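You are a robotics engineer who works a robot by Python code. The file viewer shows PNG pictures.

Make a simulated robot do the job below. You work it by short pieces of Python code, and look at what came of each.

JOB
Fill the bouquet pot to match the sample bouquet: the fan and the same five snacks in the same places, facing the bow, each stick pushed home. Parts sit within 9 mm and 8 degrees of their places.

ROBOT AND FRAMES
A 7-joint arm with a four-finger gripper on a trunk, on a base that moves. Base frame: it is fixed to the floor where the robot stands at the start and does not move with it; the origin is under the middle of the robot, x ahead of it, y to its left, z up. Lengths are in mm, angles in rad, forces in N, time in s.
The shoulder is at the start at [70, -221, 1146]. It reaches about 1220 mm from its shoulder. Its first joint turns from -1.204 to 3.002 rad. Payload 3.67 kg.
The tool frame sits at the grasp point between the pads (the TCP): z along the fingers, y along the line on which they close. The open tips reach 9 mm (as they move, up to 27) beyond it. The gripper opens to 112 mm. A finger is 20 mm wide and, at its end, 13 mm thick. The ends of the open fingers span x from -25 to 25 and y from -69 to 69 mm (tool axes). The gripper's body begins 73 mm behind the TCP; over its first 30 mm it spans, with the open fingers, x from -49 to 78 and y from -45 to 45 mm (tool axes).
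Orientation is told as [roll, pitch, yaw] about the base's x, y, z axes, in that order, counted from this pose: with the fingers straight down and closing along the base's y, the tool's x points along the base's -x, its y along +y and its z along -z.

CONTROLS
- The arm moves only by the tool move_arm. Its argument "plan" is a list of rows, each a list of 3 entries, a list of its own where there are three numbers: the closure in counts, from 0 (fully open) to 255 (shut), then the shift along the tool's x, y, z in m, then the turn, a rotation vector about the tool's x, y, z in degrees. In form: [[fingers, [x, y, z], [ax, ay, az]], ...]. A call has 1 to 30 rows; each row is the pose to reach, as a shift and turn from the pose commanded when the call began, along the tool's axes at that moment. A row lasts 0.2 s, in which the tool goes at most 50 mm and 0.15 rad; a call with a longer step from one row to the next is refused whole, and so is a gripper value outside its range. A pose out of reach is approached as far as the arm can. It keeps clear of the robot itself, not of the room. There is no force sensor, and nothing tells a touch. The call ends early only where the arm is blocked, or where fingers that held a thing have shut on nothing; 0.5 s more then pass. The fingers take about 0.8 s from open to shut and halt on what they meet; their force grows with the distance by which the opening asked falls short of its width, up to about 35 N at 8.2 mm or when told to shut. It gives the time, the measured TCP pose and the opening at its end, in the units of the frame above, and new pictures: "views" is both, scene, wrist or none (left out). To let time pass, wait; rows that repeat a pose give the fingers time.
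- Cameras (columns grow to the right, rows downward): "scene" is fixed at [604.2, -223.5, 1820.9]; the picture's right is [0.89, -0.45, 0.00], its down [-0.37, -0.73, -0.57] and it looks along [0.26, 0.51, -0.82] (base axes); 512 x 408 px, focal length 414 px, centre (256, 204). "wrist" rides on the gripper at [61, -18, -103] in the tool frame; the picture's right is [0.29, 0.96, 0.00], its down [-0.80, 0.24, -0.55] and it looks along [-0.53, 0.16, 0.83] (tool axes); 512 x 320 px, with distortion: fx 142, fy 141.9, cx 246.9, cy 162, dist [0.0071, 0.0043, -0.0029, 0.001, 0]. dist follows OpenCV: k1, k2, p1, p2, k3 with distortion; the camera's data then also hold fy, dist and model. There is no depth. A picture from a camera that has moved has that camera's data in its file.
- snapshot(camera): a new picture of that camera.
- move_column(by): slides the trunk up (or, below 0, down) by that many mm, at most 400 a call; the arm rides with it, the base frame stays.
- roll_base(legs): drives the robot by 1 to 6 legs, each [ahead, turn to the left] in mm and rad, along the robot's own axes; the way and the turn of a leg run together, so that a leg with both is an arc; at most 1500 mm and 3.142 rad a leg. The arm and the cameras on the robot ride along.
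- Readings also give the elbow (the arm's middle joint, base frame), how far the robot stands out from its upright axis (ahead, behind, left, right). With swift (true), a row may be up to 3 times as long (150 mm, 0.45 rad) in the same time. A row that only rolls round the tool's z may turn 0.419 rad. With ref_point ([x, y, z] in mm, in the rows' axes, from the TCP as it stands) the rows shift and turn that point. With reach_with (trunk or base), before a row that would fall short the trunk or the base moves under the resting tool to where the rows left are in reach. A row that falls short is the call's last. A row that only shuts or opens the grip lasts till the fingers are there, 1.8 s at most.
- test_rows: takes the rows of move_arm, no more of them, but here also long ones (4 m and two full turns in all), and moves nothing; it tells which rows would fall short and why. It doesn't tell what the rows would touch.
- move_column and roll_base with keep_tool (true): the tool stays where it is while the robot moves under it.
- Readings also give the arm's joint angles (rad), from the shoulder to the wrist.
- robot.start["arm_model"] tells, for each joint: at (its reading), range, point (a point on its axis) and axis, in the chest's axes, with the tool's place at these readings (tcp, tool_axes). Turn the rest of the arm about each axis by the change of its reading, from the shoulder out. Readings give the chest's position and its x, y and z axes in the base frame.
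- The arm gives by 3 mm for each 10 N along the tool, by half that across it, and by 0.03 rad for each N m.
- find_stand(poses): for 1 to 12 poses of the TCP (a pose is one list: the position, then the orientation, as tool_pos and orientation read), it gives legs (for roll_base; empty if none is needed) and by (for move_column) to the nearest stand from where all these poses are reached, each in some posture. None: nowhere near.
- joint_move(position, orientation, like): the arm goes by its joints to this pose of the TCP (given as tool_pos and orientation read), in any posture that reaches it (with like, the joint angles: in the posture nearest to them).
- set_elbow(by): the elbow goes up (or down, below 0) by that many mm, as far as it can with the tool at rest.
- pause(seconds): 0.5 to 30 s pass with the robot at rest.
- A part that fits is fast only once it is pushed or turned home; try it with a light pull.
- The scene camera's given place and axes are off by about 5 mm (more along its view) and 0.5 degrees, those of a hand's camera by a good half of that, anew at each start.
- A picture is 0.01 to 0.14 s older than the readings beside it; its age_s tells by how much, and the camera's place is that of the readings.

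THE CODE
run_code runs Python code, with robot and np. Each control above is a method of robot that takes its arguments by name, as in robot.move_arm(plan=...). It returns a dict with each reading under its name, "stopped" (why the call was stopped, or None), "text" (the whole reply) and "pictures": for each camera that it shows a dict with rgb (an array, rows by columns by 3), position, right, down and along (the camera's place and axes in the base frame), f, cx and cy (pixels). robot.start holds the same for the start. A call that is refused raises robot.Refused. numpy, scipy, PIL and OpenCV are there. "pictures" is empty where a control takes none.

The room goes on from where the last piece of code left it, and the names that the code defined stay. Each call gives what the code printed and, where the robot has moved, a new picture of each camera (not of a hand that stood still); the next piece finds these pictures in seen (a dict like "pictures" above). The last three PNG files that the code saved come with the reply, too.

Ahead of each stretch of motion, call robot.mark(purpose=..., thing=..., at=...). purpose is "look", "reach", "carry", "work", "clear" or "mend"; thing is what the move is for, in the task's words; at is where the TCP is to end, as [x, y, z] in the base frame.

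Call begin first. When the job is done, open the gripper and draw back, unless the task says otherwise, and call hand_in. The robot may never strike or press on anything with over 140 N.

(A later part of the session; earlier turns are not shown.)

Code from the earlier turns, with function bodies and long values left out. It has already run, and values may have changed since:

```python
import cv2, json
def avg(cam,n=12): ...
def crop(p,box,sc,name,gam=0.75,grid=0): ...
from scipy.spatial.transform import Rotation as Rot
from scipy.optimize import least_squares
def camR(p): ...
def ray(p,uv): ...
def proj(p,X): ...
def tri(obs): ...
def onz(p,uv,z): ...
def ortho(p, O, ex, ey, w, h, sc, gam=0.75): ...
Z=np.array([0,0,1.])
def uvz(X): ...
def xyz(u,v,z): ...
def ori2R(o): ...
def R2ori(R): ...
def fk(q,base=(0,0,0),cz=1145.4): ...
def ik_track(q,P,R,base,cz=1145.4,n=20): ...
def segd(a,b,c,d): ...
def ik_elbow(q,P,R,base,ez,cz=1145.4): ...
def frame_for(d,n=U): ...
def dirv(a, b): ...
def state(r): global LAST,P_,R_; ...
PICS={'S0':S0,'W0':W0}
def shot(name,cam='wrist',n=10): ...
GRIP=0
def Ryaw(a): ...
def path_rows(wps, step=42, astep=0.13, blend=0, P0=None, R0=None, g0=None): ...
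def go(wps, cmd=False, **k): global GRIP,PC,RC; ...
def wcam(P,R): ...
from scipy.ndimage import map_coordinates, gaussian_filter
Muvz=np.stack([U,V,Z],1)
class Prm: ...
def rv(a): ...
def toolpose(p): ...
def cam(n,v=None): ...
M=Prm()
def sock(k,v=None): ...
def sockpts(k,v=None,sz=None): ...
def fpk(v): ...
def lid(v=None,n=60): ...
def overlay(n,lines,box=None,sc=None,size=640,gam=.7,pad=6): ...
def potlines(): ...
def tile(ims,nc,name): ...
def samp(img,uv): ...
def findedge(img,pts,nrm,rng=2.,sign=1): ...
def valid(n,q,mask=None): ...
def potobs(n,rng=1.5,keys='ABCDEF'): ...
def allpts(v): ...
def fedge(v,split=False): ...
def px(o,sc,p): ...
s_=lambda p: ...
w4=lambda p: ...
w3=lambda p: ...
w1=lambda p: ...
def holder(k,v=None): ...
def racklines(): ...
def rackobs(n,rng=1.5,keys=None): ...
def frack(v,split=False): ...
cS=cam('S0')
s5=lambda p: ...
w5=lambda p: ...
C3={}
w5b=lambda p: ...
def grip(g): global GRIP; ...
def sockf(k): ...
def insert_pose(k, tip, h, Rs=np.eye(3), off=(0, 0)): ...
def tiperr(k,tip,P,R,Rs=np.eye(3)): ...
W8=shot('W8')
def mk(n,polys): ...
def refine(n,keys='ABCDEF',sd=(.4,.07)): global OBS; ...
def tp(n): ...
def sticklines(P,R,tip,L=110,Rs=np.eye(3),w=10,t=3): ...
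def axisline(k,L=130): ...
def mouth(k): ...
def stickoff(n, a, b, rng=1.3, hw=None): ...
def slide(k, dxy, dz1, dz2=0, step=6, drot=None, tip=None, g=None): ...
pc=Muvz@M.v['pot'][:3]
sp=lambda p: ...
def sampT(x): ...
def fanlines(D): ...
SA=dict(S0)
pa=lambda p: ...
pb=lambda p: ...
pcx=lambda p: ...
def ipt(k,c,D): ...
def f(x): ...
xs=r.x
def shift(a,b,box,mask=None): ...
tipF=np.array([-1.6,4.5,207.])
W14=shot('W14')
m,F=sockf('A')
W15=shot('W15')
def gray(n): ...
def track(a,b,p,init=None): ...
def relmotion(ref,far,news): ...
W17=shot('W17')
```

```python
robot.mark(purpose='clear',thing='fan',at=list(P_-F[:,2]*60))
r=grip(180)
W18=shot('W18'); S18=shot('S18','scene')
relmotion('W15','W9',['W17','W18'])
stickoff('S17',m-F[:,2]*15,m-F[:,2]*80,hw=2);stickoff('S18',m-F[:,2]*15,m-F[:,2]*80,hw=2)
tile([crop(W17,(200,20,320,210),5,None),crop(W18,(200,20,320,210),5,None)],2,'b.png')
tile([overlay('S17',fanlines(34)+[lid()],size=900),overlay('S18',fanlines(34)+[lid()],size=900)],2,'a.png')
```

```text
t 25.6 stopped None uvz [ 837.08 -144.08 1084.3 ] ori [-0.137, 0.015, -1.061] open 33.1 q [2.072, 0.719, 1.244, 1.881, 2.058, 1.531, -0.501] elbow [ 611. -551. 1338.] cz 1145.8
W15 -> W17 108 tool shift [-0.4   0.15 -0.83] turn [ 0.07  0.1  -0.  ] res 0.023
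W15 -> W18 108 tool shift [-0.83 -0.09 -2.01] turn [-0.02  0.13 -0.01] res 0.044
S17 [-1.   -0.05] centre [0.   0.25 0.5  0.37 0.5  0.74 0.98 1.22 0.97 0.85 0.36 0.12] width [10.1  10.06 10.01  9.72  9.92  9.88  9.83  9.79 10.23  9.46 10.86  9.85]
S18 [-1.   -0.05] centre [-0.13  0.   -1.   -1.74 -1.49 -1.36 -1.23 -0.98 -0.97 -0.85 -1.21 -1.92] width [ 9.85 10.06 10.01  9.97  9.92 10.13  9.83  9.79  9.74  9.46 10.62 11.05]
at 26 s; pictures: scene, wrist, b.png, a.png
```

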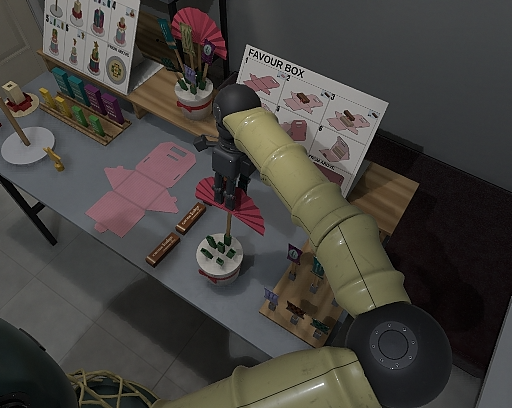

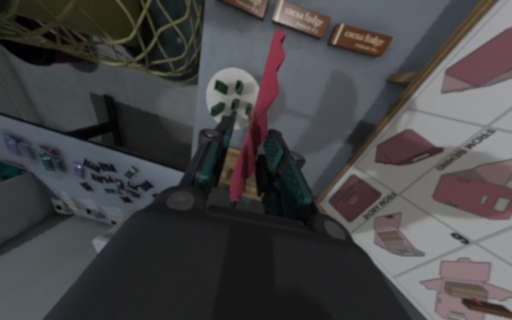

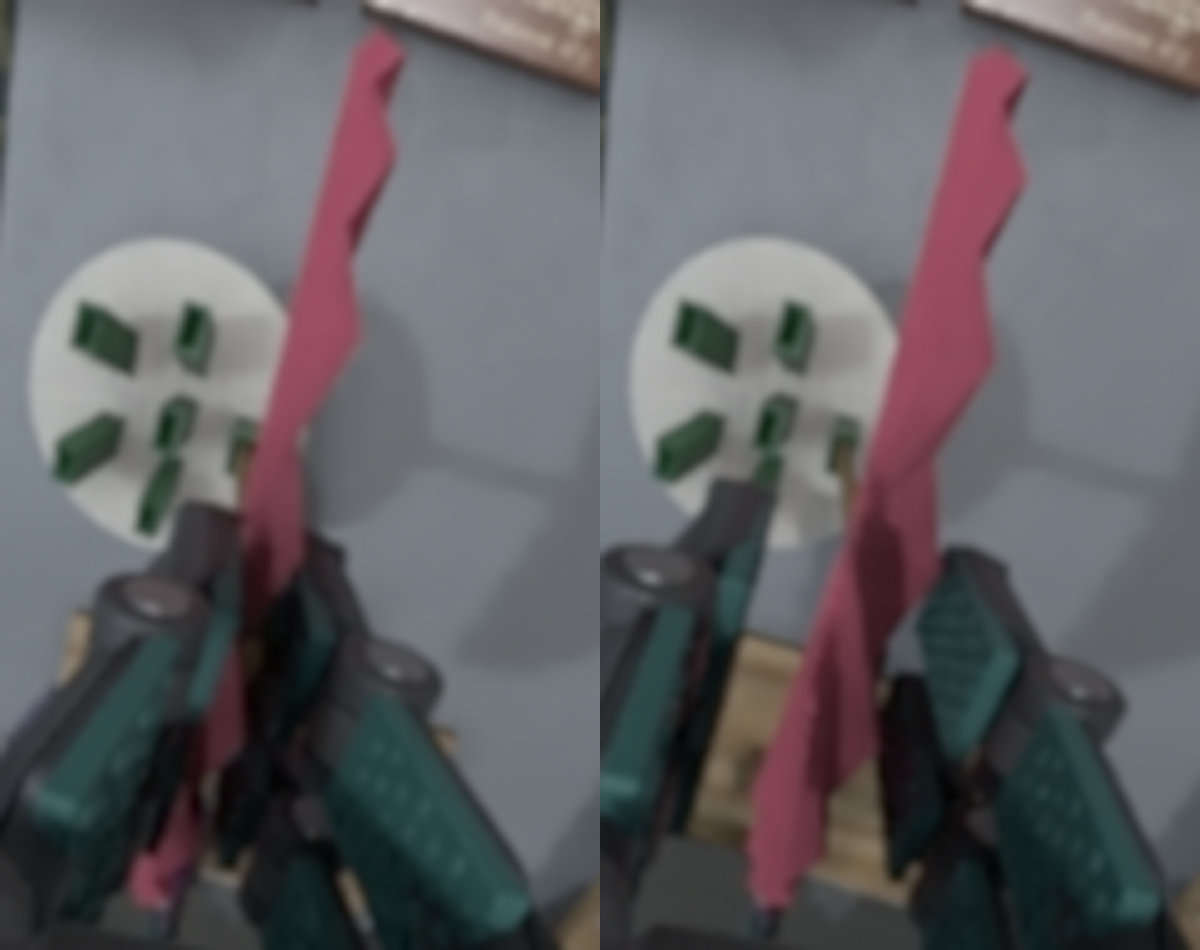

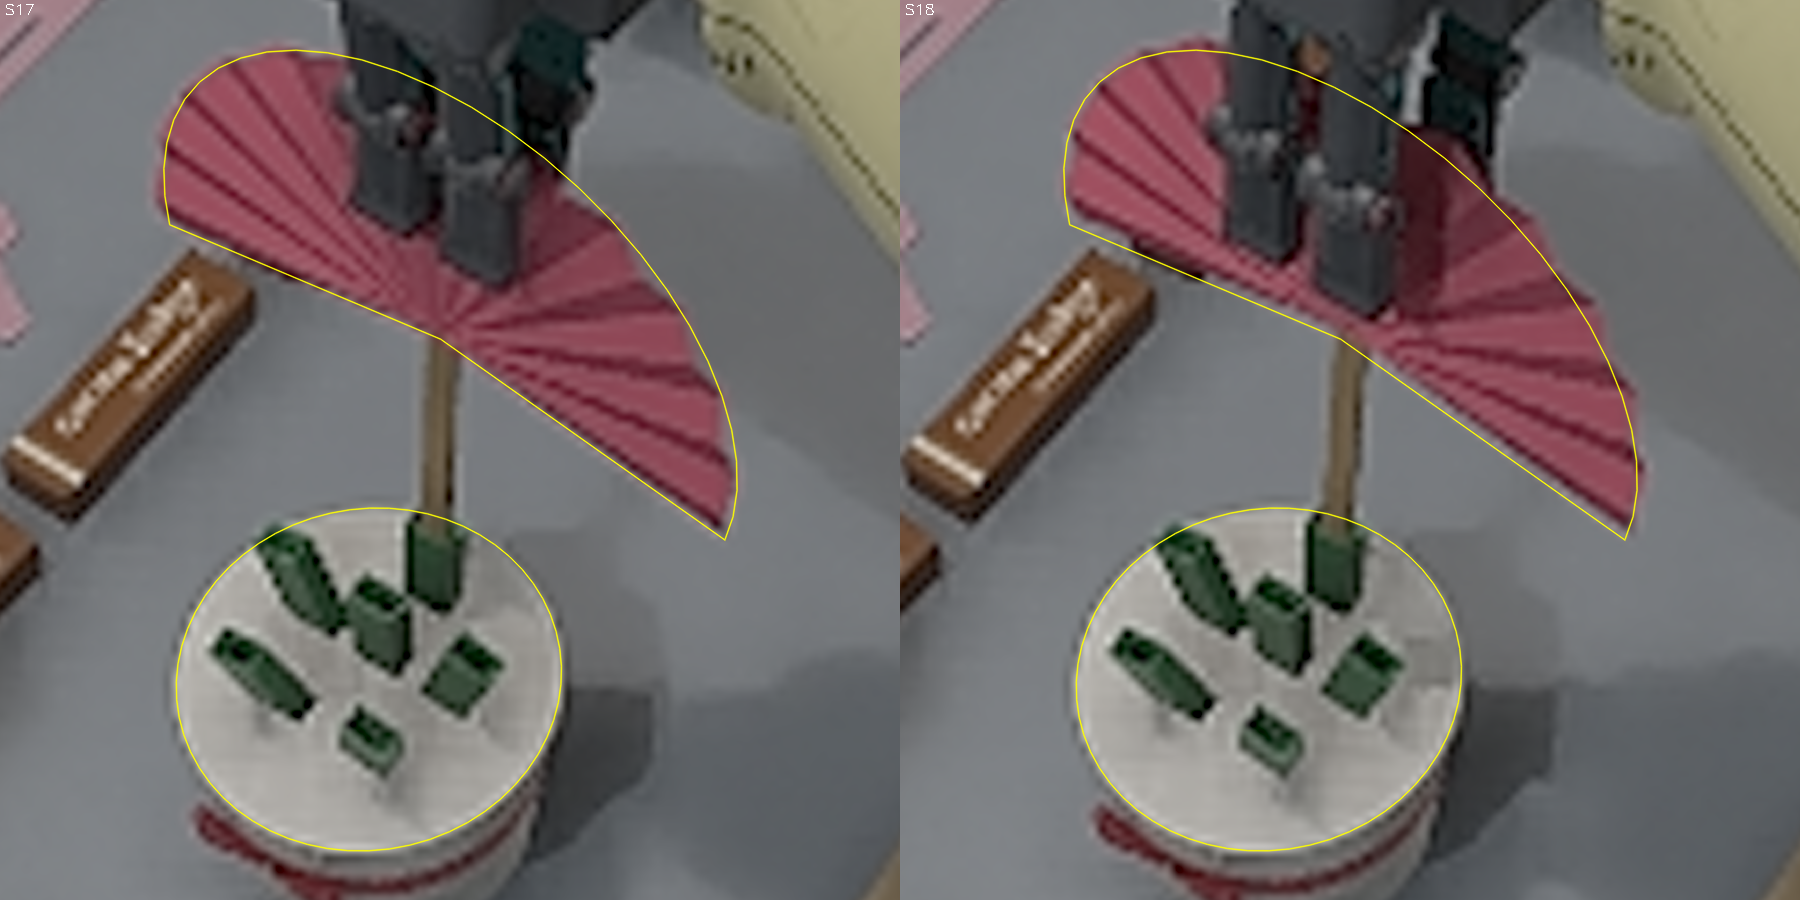

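```python
def redmask(n):
    f=PICS[n]['f32']; return (f[...,0]-f[...,1])/(f[...,0]+f[...,1]+10)
def lk(a,b,pts,win=9):
    A=np.uint8(np.clip(redmask(a)*500,0,255)); B=np.uint8(np.clip(redmask(b)*500,0,255))
    q,st,_=cv2.calcOpticalFlowPyrLK(A,B,np.float32(pts).reshape(-1,1,2),None,winSize=(win,win),maxLevel=2,criteria=(3,60,1e-3)); return q.reshape(-1,2)-pts
dw=lk('W17','W18',np.array([[276,29],[230,199]])); ds=lk('S17','S18',np.array([[195,195],[260,232]]))
print(dw,ds)
Xl,Xr=ipt('A','l',34),ipt('A','r',34); c17=cam('W17'); P17,R17=tp('W17'); piv=m+F[:,2]*17
def f(x):
    X=np.array([Xl,Xr]); Y=piv+(X-piv)@(F@rv(x[:3])@F.T).T+F[:,2]*x[3]
    Yw=P17+(((Y-P17)@R17-[-.43,-.24,-1.18])@rv([-.09,.03,0]))@R17.T
    return np.r_[(proj(c17,Yw)-proj(c17,X)-dw).ravel(),(proj(cS,Y)-proj(cS,X)-ds).ravel()*2]
r=least_squares(f,np.zeros(4)); print(r.x,r.fun)
tile([crop(W18,(230,85,275,130),18,None,gam=.6),crop(W17,(230,85,275,130),18,None,gam=.6)],2,'a.png')
ims=[]
for n,k in [('W3','B'),('W3','E'),('W3','C'),('W4','A'),('W4','C'),('W4','D')]:
    mm,FF=sockf(k); o=ortho(cam(n),mm,FF[:,1],FF[:,0],(-10,10),(-14,14),15,.5).copy()
    for a in (-2.5,2.5): cv2.line(o,(int((a+10)*15),0),(int((a+10)*15),60),(255,255,0))
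    for a in (-6,6): cv2.line(o,(0,int((a+14)*15)),(50,int((a+14)*15)),(255,255,0))
    ims.append(o)
tile(ims,6,'b.png')
```

```text
[[3.55 3.39]
 [4.43 0.42]] [[ 1.18 -0.65]
 [ 1.03 -0.16]]
[ 3.29  0.61 -0.31  2.79] [-0.1  -0.54 -1.2  -1.08  0.73  0.23  0.97 -0.57]
at 26 s; pictures: a.png, b.png
```

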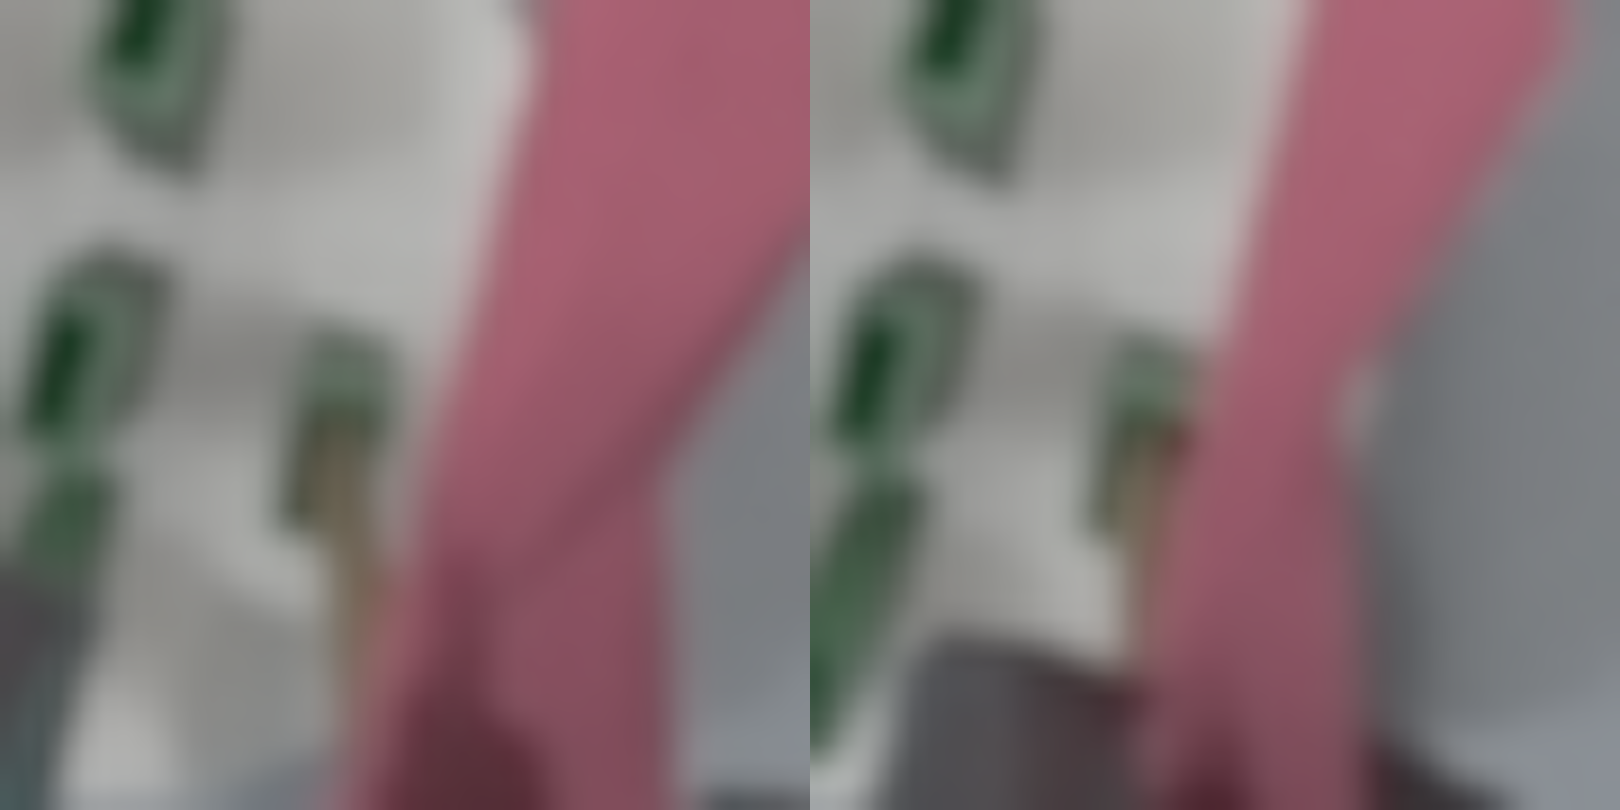

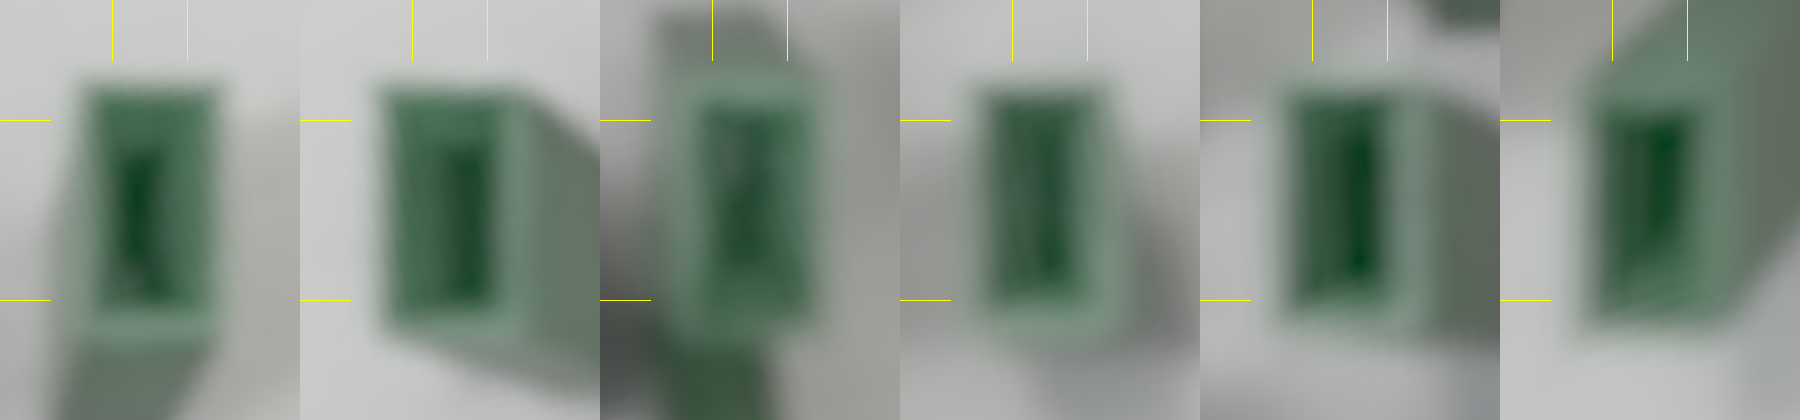

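```python
def sampcam(x):
    R=rv([0,0,x[3]]); c=dict(cam('SA')); c['position']=pc+R.T@(c['position']-Muvz@x[:3]); c['right'],c['down'],c['along']=camR(c)@R; return c
def cedge(img,pts,nrm,rng=1.2):
    t=np.arange(-rng-1,rng+1.01,.1); g=0
    for ch in range(3):
        prof=samp(img[...,ch],pts[:,None]+t[None,:,None]*nrm[:,None]); g=g+gaussian_filter(np.gradient(prof,.1,axis=1),(0,4))**2
    g=np.sqrt(g)[:,10:-10]; tt=t[10:-10]; i=g.argmax(1); return tt[i],g.max(1)*((i>0)&(i<len(tt)-1))
pc=Muvz@M.v['pot'][:3]
segs=[('s','E',3,7),('s','E',4,7),('s','E',0,4),('s','E',2,6),('s','E',6,7),('s','F',4,7),('s','F',6,7),('s','F',0,4),('s','D',4,7),('s','D',6,7),('s','D',2,6),('s','B',4,7),
('i','B','tl','tr'),('i','B','bl','br'),('i','C','tl','tr'),('i','C','bl','br'),('i','D','tl','tr'),('i','D','bl','br'),('i','F','tl','tr'),('i','F','bl','br'),('i','E','bl','br'),('i','A','hub','r'),('i','A','hub','l')]
def segpts(x):
    out=[]
    for ty,k,i,j in segs:
        if ty=='s': a,b=sockpts(k)[[i,j]]; ts=[.3,.5,.7]
        else:
            D=x[4+'ABCDEF'.index(k)]; a,b=ipt(k,i,D),ipt(k,j,D); ts=[.2,.3,.4,.5,.6,.7,.8] if i=='tl' else [.15,.25,.8]
            if k=='A': ts=[.1,.65,.75,.85,.92] if j=='r' else [.1,.18,.75,.85]
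        out+=[(a+(b-a)*t,a+(b-a)*(t+.01)) for t in ts]
    L=lid(n=72); out+=[(L[i],L[i]+(L[(i+1)%72]-L[i-1])*.1) for i in list(range(21,31))+list(range(59,72))]
    return np.array(out)
x=xs.copy()
for it in range(4):
    c=sampcam(x); sg=segpts(x); a=proj(c,sg[:,0]); tg=proj(c,sg[:,1])-a; tg/=np.linalg.norm(tg,axis=1)[:,None]; nr=tg[:,::-1]*[1,-1]
    t,g=cedge(np.float32(SA['f32']),a,nr); q=a+t[:,None]*nr; ok=g>8
    r=least_squares(lambda x:((proj(sampcam(x),segpts(x)[:,0])-q)*nr).sum(1)[ok],x,loss='soft_l1',f_scale=.25); x=r.x
print(ok.sum(),x,r.fun.std(),np.sqrt(np.diag(np.linalg.inv(r.jac.T@r.jac)))*r.fun.std()); xs=x; T=sampT(xs)
ls=[T(l) for l in potlines()]+[T([ipt(k,c,x[4+'ABCDEF'.index(k)]) for c in ('tl','tr','br','bl','tl')]) for k in 'BCDEF']+[T([ipt('A',c,x[4]) for c in('l','hub','r')])]
tile([overlay('SA',ls,size=1200)],1,'a.png')
```

```text
103 [1166.76  232.8   968.61    0.08   35.14   33.85   34.06   33.96   34.93   34.64] 0.2895558287331126 [2.6  2.48 2.93 0.39 0.7  0.91 0.86 1.08 0.97 1.19]
at 26 s; pictures: a.png
```

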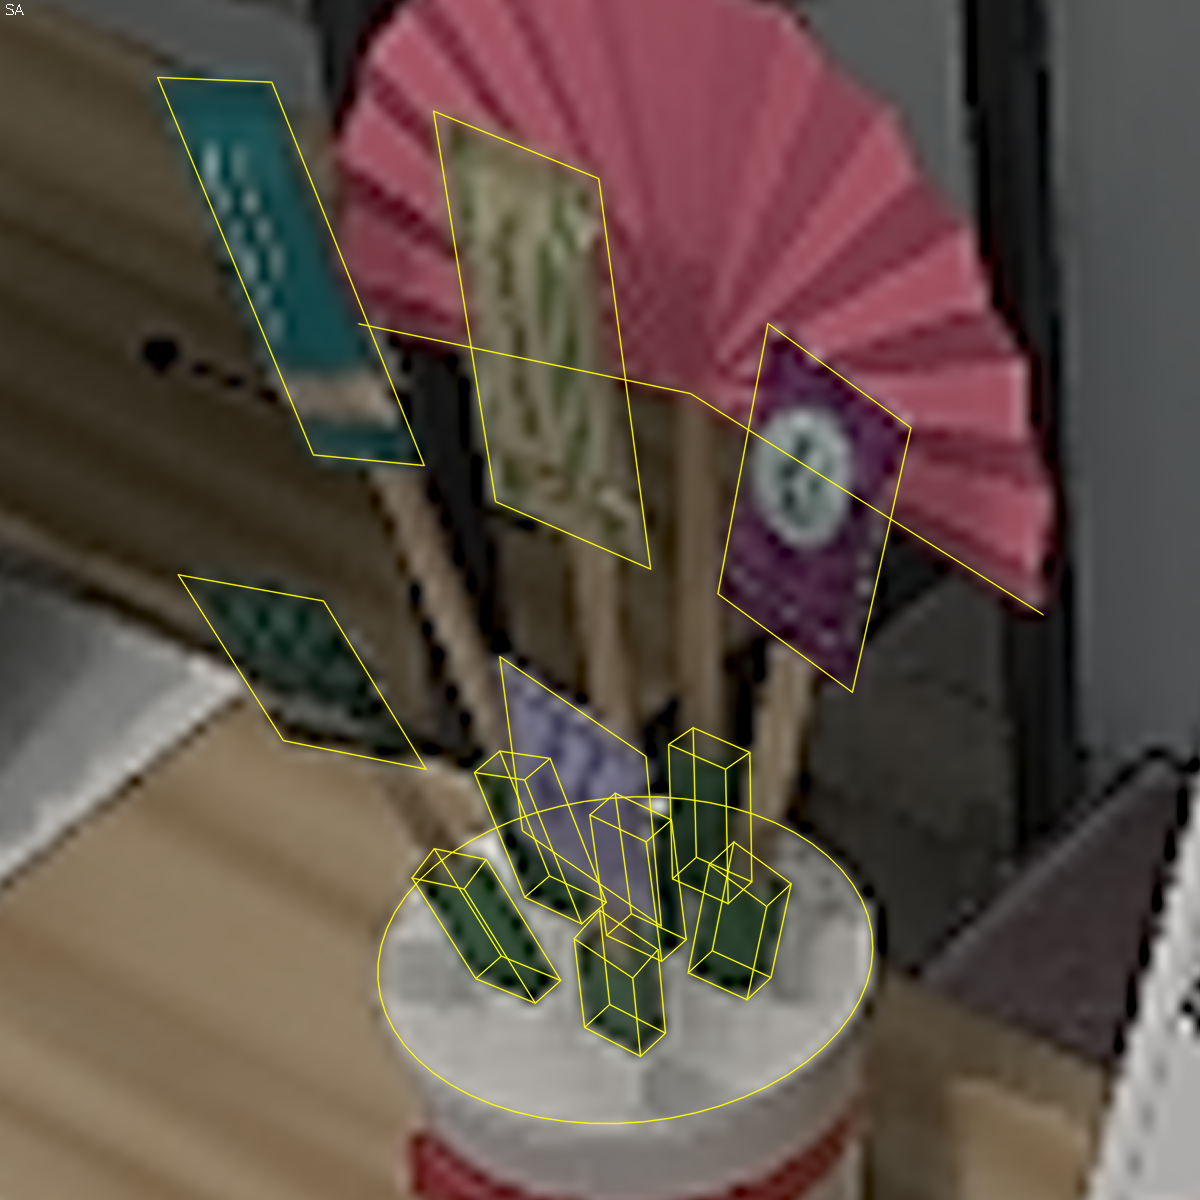

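```python
robot.mark(purpose='work',thing='fan',at=list(P_-F[:,2]*38))
r=grip(255)
slide('A',(0,0),-40,step=16)
tipF=np.array([-1.25,4.5,209.])
W19=shot('W19'); S19=shot('S19','scene'); W19['mask']=W8['mask']; refine('W19','BCDEF')
print(tiperr('A',tipF,*tp('W19')))
stickoff('S19',m-F[:,2]*20,m-F[:,2]*110,hw=2)
ls=sticklines(*tp('W19'),tipF)+mouth('A')
tile([overlay('W19',ls,size=900),overlay('S19',ls+axisline('A'),size=900)],2,'a.png')
relmotion('W15','W9',['W19'])
tile([crop(W14,(200,20,320,210),5,None),crop(W19,(200,20,320,210),5,None)],2,'b.png')
```

```text
t 26.4 stopped None uvz [ 836.79 -143.58 1084.1 ] ori [-0.137, 0.015, -1.061] open 8.4 q [2.072, 0.719, 1.246, 1.881, 2.058, 1.531, -0.501] elbow [ 611. -551. 1338.] cz 1145.8
t 27.6 stopped None uvz [ 843.49 -143.9  1121.8 ] ori [-0.137, 0.015, -1.061] open 8.4 q [2.11, 0.707, 1.265, 1.84, 2.101, 1.58, -0.518] elbow [ 609. -547. 1352.] cz 1145.8
3 rows; err [ 1.43 -0.59  1.55] [ 0.   -0.1  -0.07]
W19 115 0.15 [-0.12  0.47  0.34 -0.03  0.03 -0.02]
(array([-0.17, -0.54, -5.58]), array([-0.11,  0.88,  0.04]))
S19 [-1.   -0.05] centre [ 0.13  0.25  0.5   0.25 -0.12 -0.61 -0.61 -0.24  0.    0.12  0.35  0.59] width [ 9.81 10.    9.94  9.38 10.55 10.    9.94  9.63  9.57  9.75  9.69  9.16]
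W15 -> W19 68 tool shift [  0.88  -1.14 -42.66] turn [-0.02 -0.06  0.02] res 0.19
at 28 s; pictures: scene, wrist, a.png, b.png
```

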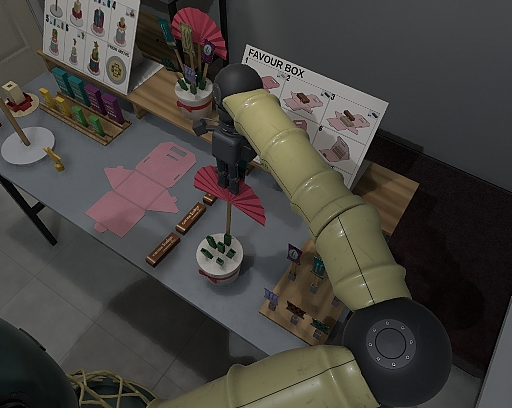

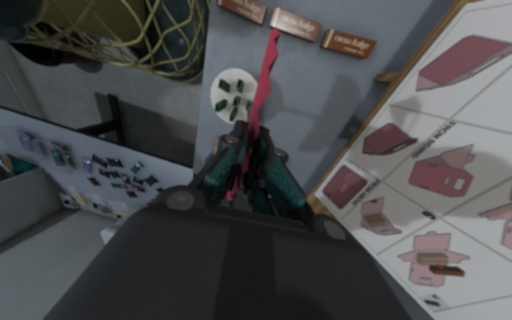

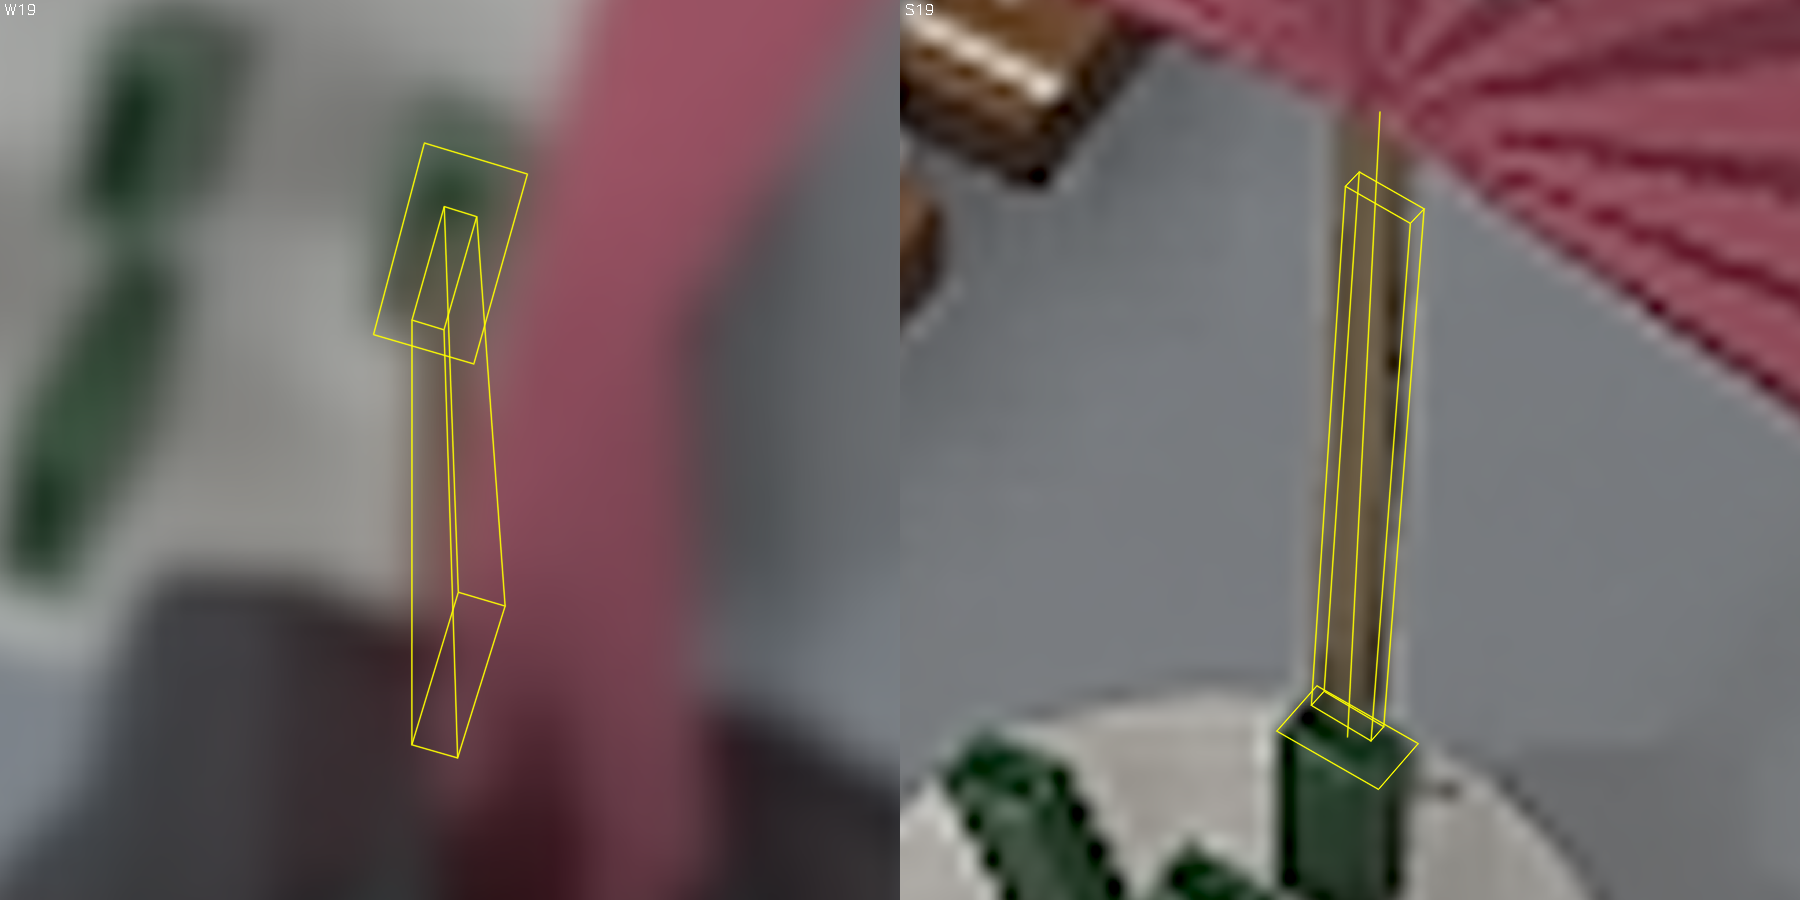

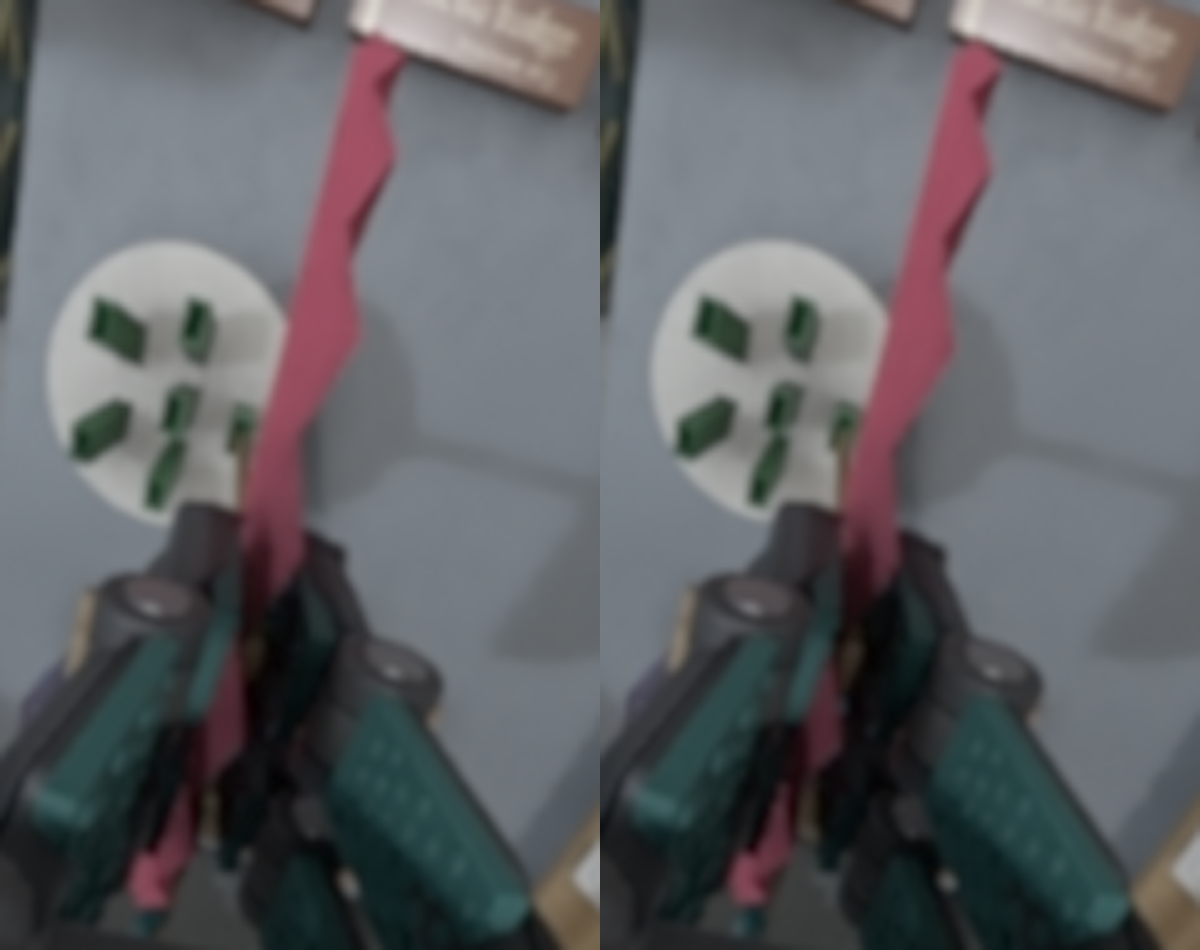

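```python
def go(wps,cmd=False,hold=0,**k):
    global GRIP,PC,RC
    if cmd: k.update(P0=PC,R0=RC)
    rows=path_rows(wps,**k); rows+=[rows[-1]]*hold; assert len(rows)<=30,len(rows)
    t=robot.test_rows(plan=rows)
    if 'every row is in reach' not in t['text']: print(t['text']); raise Exception('short')
    r=robot.move_arm(plan=rows); GRIP=rows[-1][0]; PC=np.array(wps[-1][0],float); RC=wps[-1][1]; state(r)
    print(len(rows),'rows; err',uvz(P_-PC),uvz(np.degrees(Rot.from_matrix(R_@RC.T).as_rotvec())))
    return r
robot.mark(purpose='work',thing='fan',at=list(P_+F[:,2]*40))
go([(PC+F@[0,.2,30],RC,255,15),(PC+F@[0,.3,47.8],RC,255,6)],cmd=True,hold=2)
W20=shot('W20'); S20=shot('S20','scene'); W20['mask']=W8['mask']; refine('W20','BCDEF')
print(tiperr('A',tipF,*tp('W20'))); relmotion('W15','W9',['W20'])
if tiperr('A',tipF,*tp('W20'))[0][2]>31:
    slide('A',(0,0),-7,step=7)
    W21=shot('W21'); S21=shot('S21','scene')
    robot.mark(purpose='clear',thing='fan',at=list(P_-F[:,2]*60))
    grip(180)
    W22=shot('W22'); S22=shot('S22','scene')
    relmotion('W15','W9',['W21','W22'])
    for n in ('S20','S21','S22'): stickoff(n,m-F[:,2]*15,m-F[:,2]*80,hw=2)
    tile([crop(PICS[n],(200,20,320,210),4,None) for n in ('W20','W21','W22','W18')],4,'b.png')
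```

```text
t 29.1 stopped None uvz [ 837.81 -141.75 1082.1 ] ori [-0.135, 0.015, -1.061] open 8.4 q [2.065, 0.716, 1.251, 1.88, 2.053, 1.532, -0.497] elbow [ 616. -553. 1335.] cz 1147.0
7 rows; err [2.07 1.56 9.23] [ 0.   -0.22 -0.08]
W20 116 0.16 [ 0.4   0.62  0.55 -0.04 -0.01 -0.  ]
(array([ 1.3 ,  1.14, 34.58]), array([-0.26,  0.76,  0.09]))
W15 -> W20 108 tool shift [ 1.03  0.49 -1.41] turn [-0.09  0.02  0.01] res 0.035
t 29.6 stopped None uvz [ 838.34 -142.85 1082.2 ] ori [-0.138, 0.017, -1.06] open 8.4 q [2.066, 0.717, 1.251, 1.88, 2.058, 1.532, -0.499] elbow [ 614. -551. 1332.] cz 1144.3
1 rows; err [1.63 0.46 2.4 ] [ 0.12 -0.04 -0.02]
t 30.3 stopped None uvz [ 838.55 -142.27 1082.5 ] ori [-0.138, 0.017, -1.06] open 33.1 q [2.065, 0.719, 1.25, 1.88, 2.056, 1.531, -0.499] elbow [ 611. -553. 1332.] cz 1144.6
W15 -> W21 107 tool shift [ 0.29  0.71 -1.5 ] turn [0.05 0.29 0.01] res 0.031
W15 -> W22 107 tool shift [ 0.12  0.62 -0.91] turn [0.05 0.32 0.01] res 0.033
S20 [-1.   -0.05] centre [0.   0.25 0.5  0.37 0.5  0.74 0.98 1.1  0.61 0.49 0.24 0.12] width [10.1  10.06 10.01  9.72  9.92  9.88  9.83 10.03  9.01  9.7  10.62  9.85]
S21 [-1.   -0.05] centre [ 0.    0.25  0.13  0.5   0.62  0.86  0.25  0.24 -0.49 -0.49 -0.24  0.  ] width [10.1  10.06  9.76  9.97  9.68  9.63  9.34 10.28  9.74 10.19  9.66  9.61]
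S22 [-1.   -0.05] centre [-0.13  0.    0.13 -1.37 -1.36 -1.36 -1.11 -1.1  -0.85 -0.97 -0.72 -1.44] width [ 9.85 10.06  9.76 10.22 10.17 10.13 10.08 10.03  9.99  9.7   9.66 11.53]
at 30 s; pictures: scene, wrist, b.png
```

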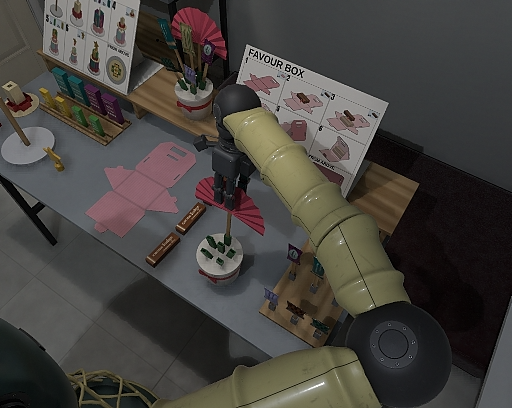

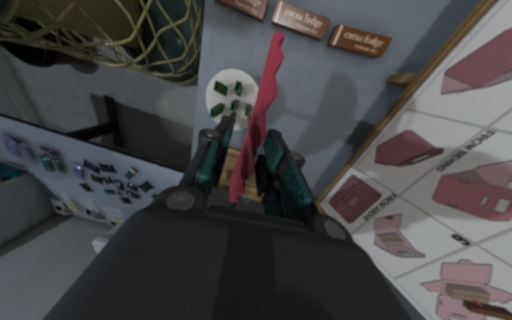

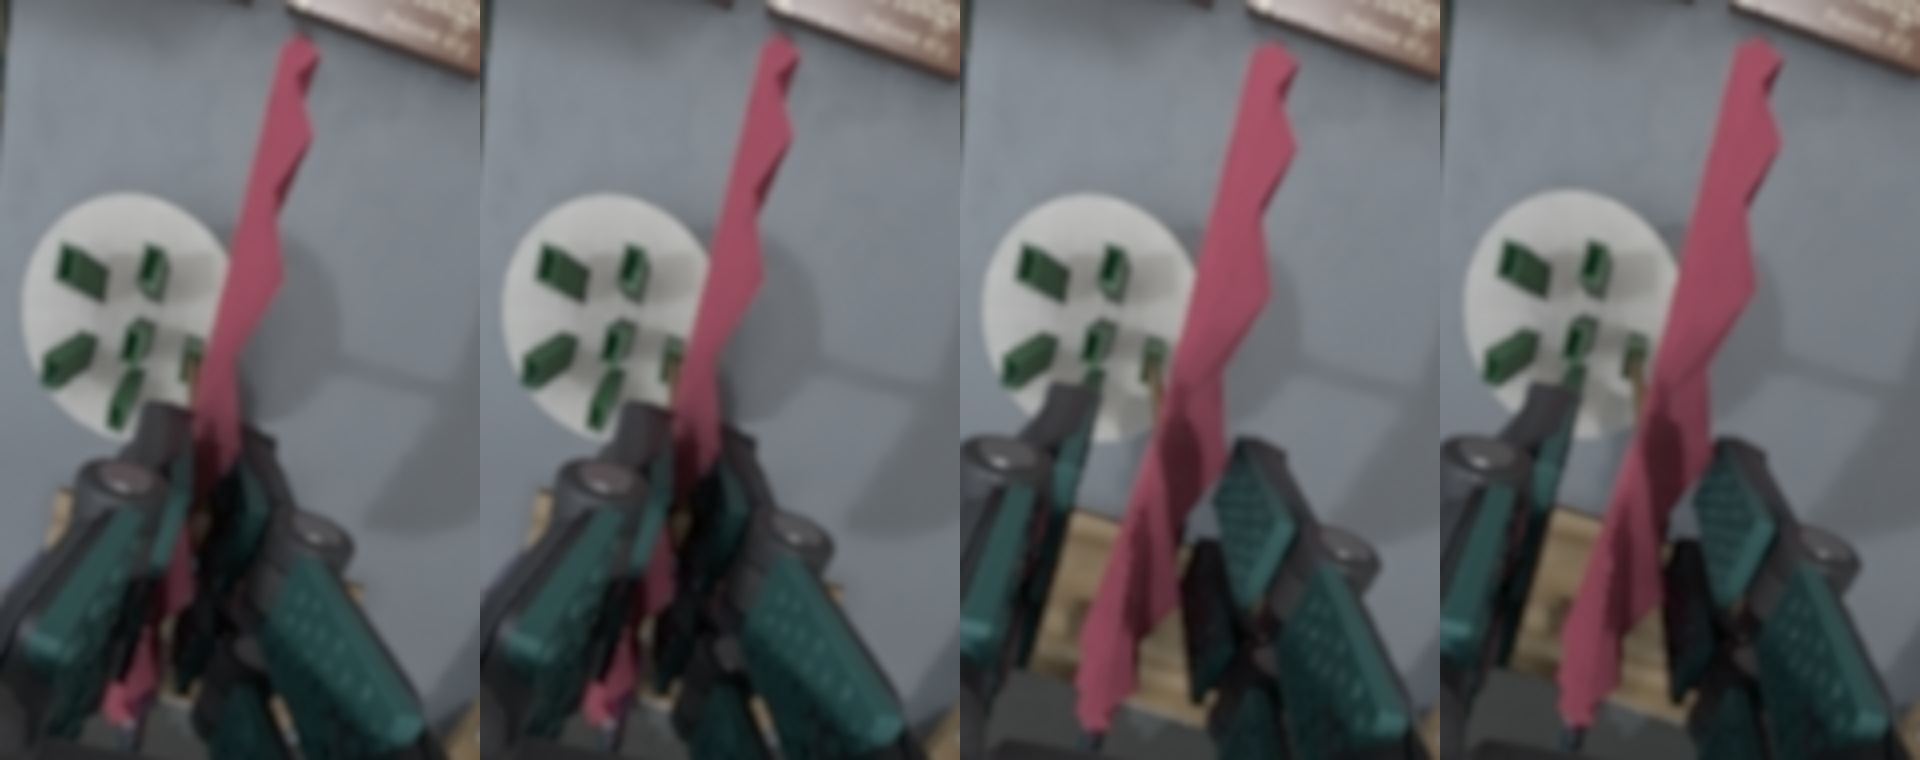

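```python
PC=PC+xyz(1.6,.4,2.4); RC=rv(xyz(.05,0,-.06))@RC
def graspat(k,z,dx=0,dy=5.7):
    h=uvz(holder(k)[:4].mean(0)); vv=np.mean([uvz(C3[k][c])[1] for c in (('tl','tr') if 'tl' in C3[k] else ('bl','br'))])
    return xyz(h[0]-dy,(h[1]+vv)/2-dx,z)
RG=Ryaw(-90.3); G=graspat('teal',961); print(uvz(G))
m,F=sockf('A')
robot.mark(purpose='clear',thing='fan',at=list(PC-F[:,2]*60))
go([(PC-F[:,2]*60,RC,180,30)],cmd=True)
robot.mark(purpose='reach',thing='teal snack',at=list(G))
go([(xyz(852,-290,1125),RG,180),(G+Z*85,RG,180),(G,RG,180,28)],cmd=True,blend=.7)
W23=shot('W23'); S23=shot('S23','scene')
crop(W23,(100,0,400,220),4,'a.png'); crop(S23,(180,160,380,350),6,'b.png')
```

```text
[ 853.36 -382.1   961.  ]
t 31.3 stopped None uvz [ 845.84 -142.35 1144.1 ] ori [-0.137, 0.019, -1.062] open 33.1 q [2.124, 0.702, 1.279, 1.817, 2.119, 1.606, -0.527] elbow [ 604. -545. 1359.] cz 1144.7
2 rows; err [-0.77  0.55  2.48] [ 0.18 -0.1  -0.07]
t 34.0 stopped None uvz [ 852.62 -382.03  960.4 ] ori [0.0, 0.005, -1.068] open 33.1 q [2.005, 1.112, 1.107, 1.937, 1.724, 1.438, -0.798] elbow [ 484. -686. 1241.] cz 1144.5
11 rows; err [-0.74  0.07 -0.6 ] [ 0.29 -0.   -0.19]
at 34 s; pictures: scene, wrist, a.png, b.png
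```

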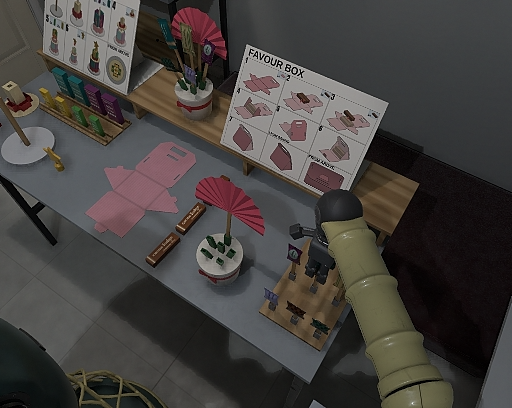

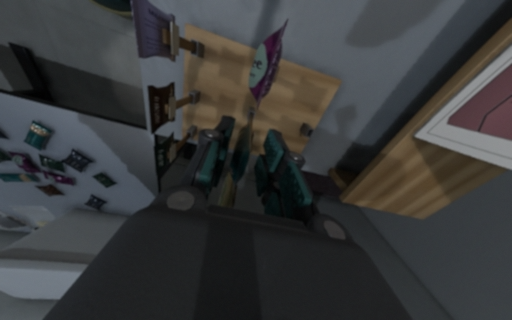

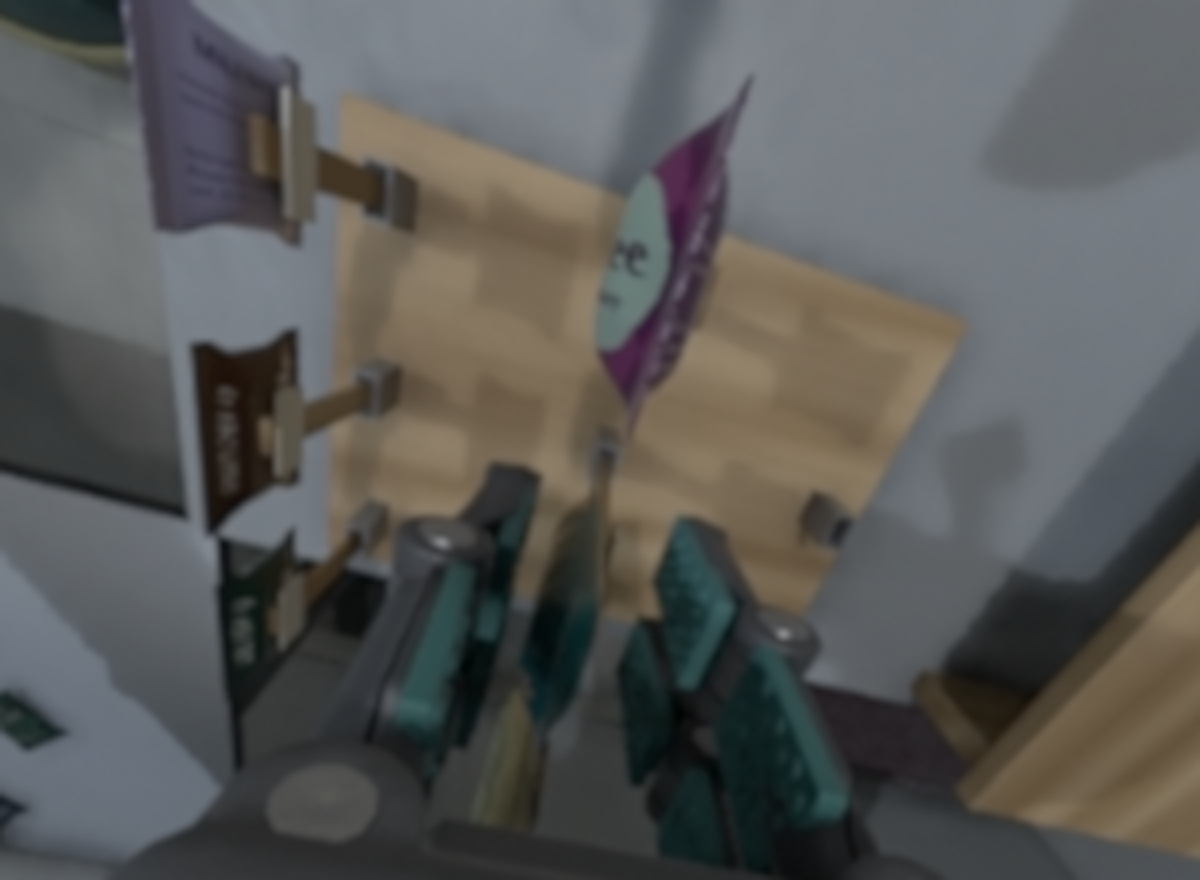

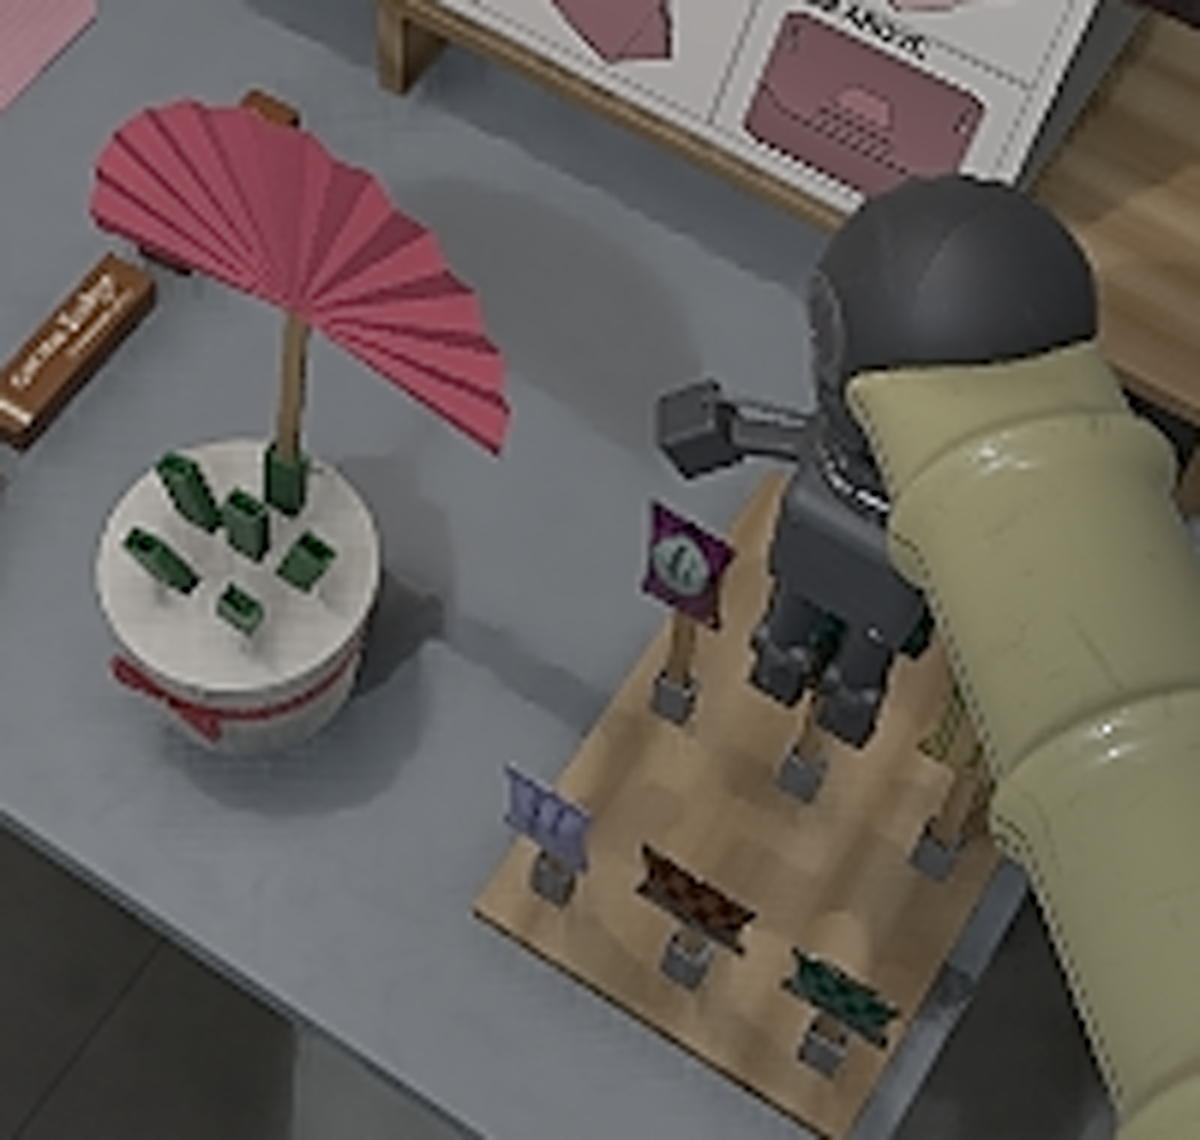

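```python
grip(255)
W24=shot('W24'); S24=shot('S24','scene')
def holdertool(n,k):
    P,R=tp(n); h=holder(k); a=R.T@(h[:4].mean(0)-P); b=R.T@(h[4:].mean(0)-P); t=b+(b-a)/27*2.6; print('tip in tool',t); return t
tipB=holdertool('W24','teal')
tile([crop(W23,(200,90,300,210),7,None,gam=.6),crop(W24,(200,90,300,210),7,None,gam=.6)],2,'a.png'); crop(S24,(270,230,360,320),9,'b.png')
```

```text
t 34.6 stopped None uvz [ 851.02 -382.62  962.2 ] ori [0.013, 0.004, -1.068] open 15.2 q [2.007, 1.115, 1.108, 1.944, 1.716, 1.429, -0.794] elbow [ 484. -685. 1240.] cz 1144.5
tip in tool [ -0.66   5.09 173.68]
at 35 s; pictures: scene, wrist, a.png, b.png
```

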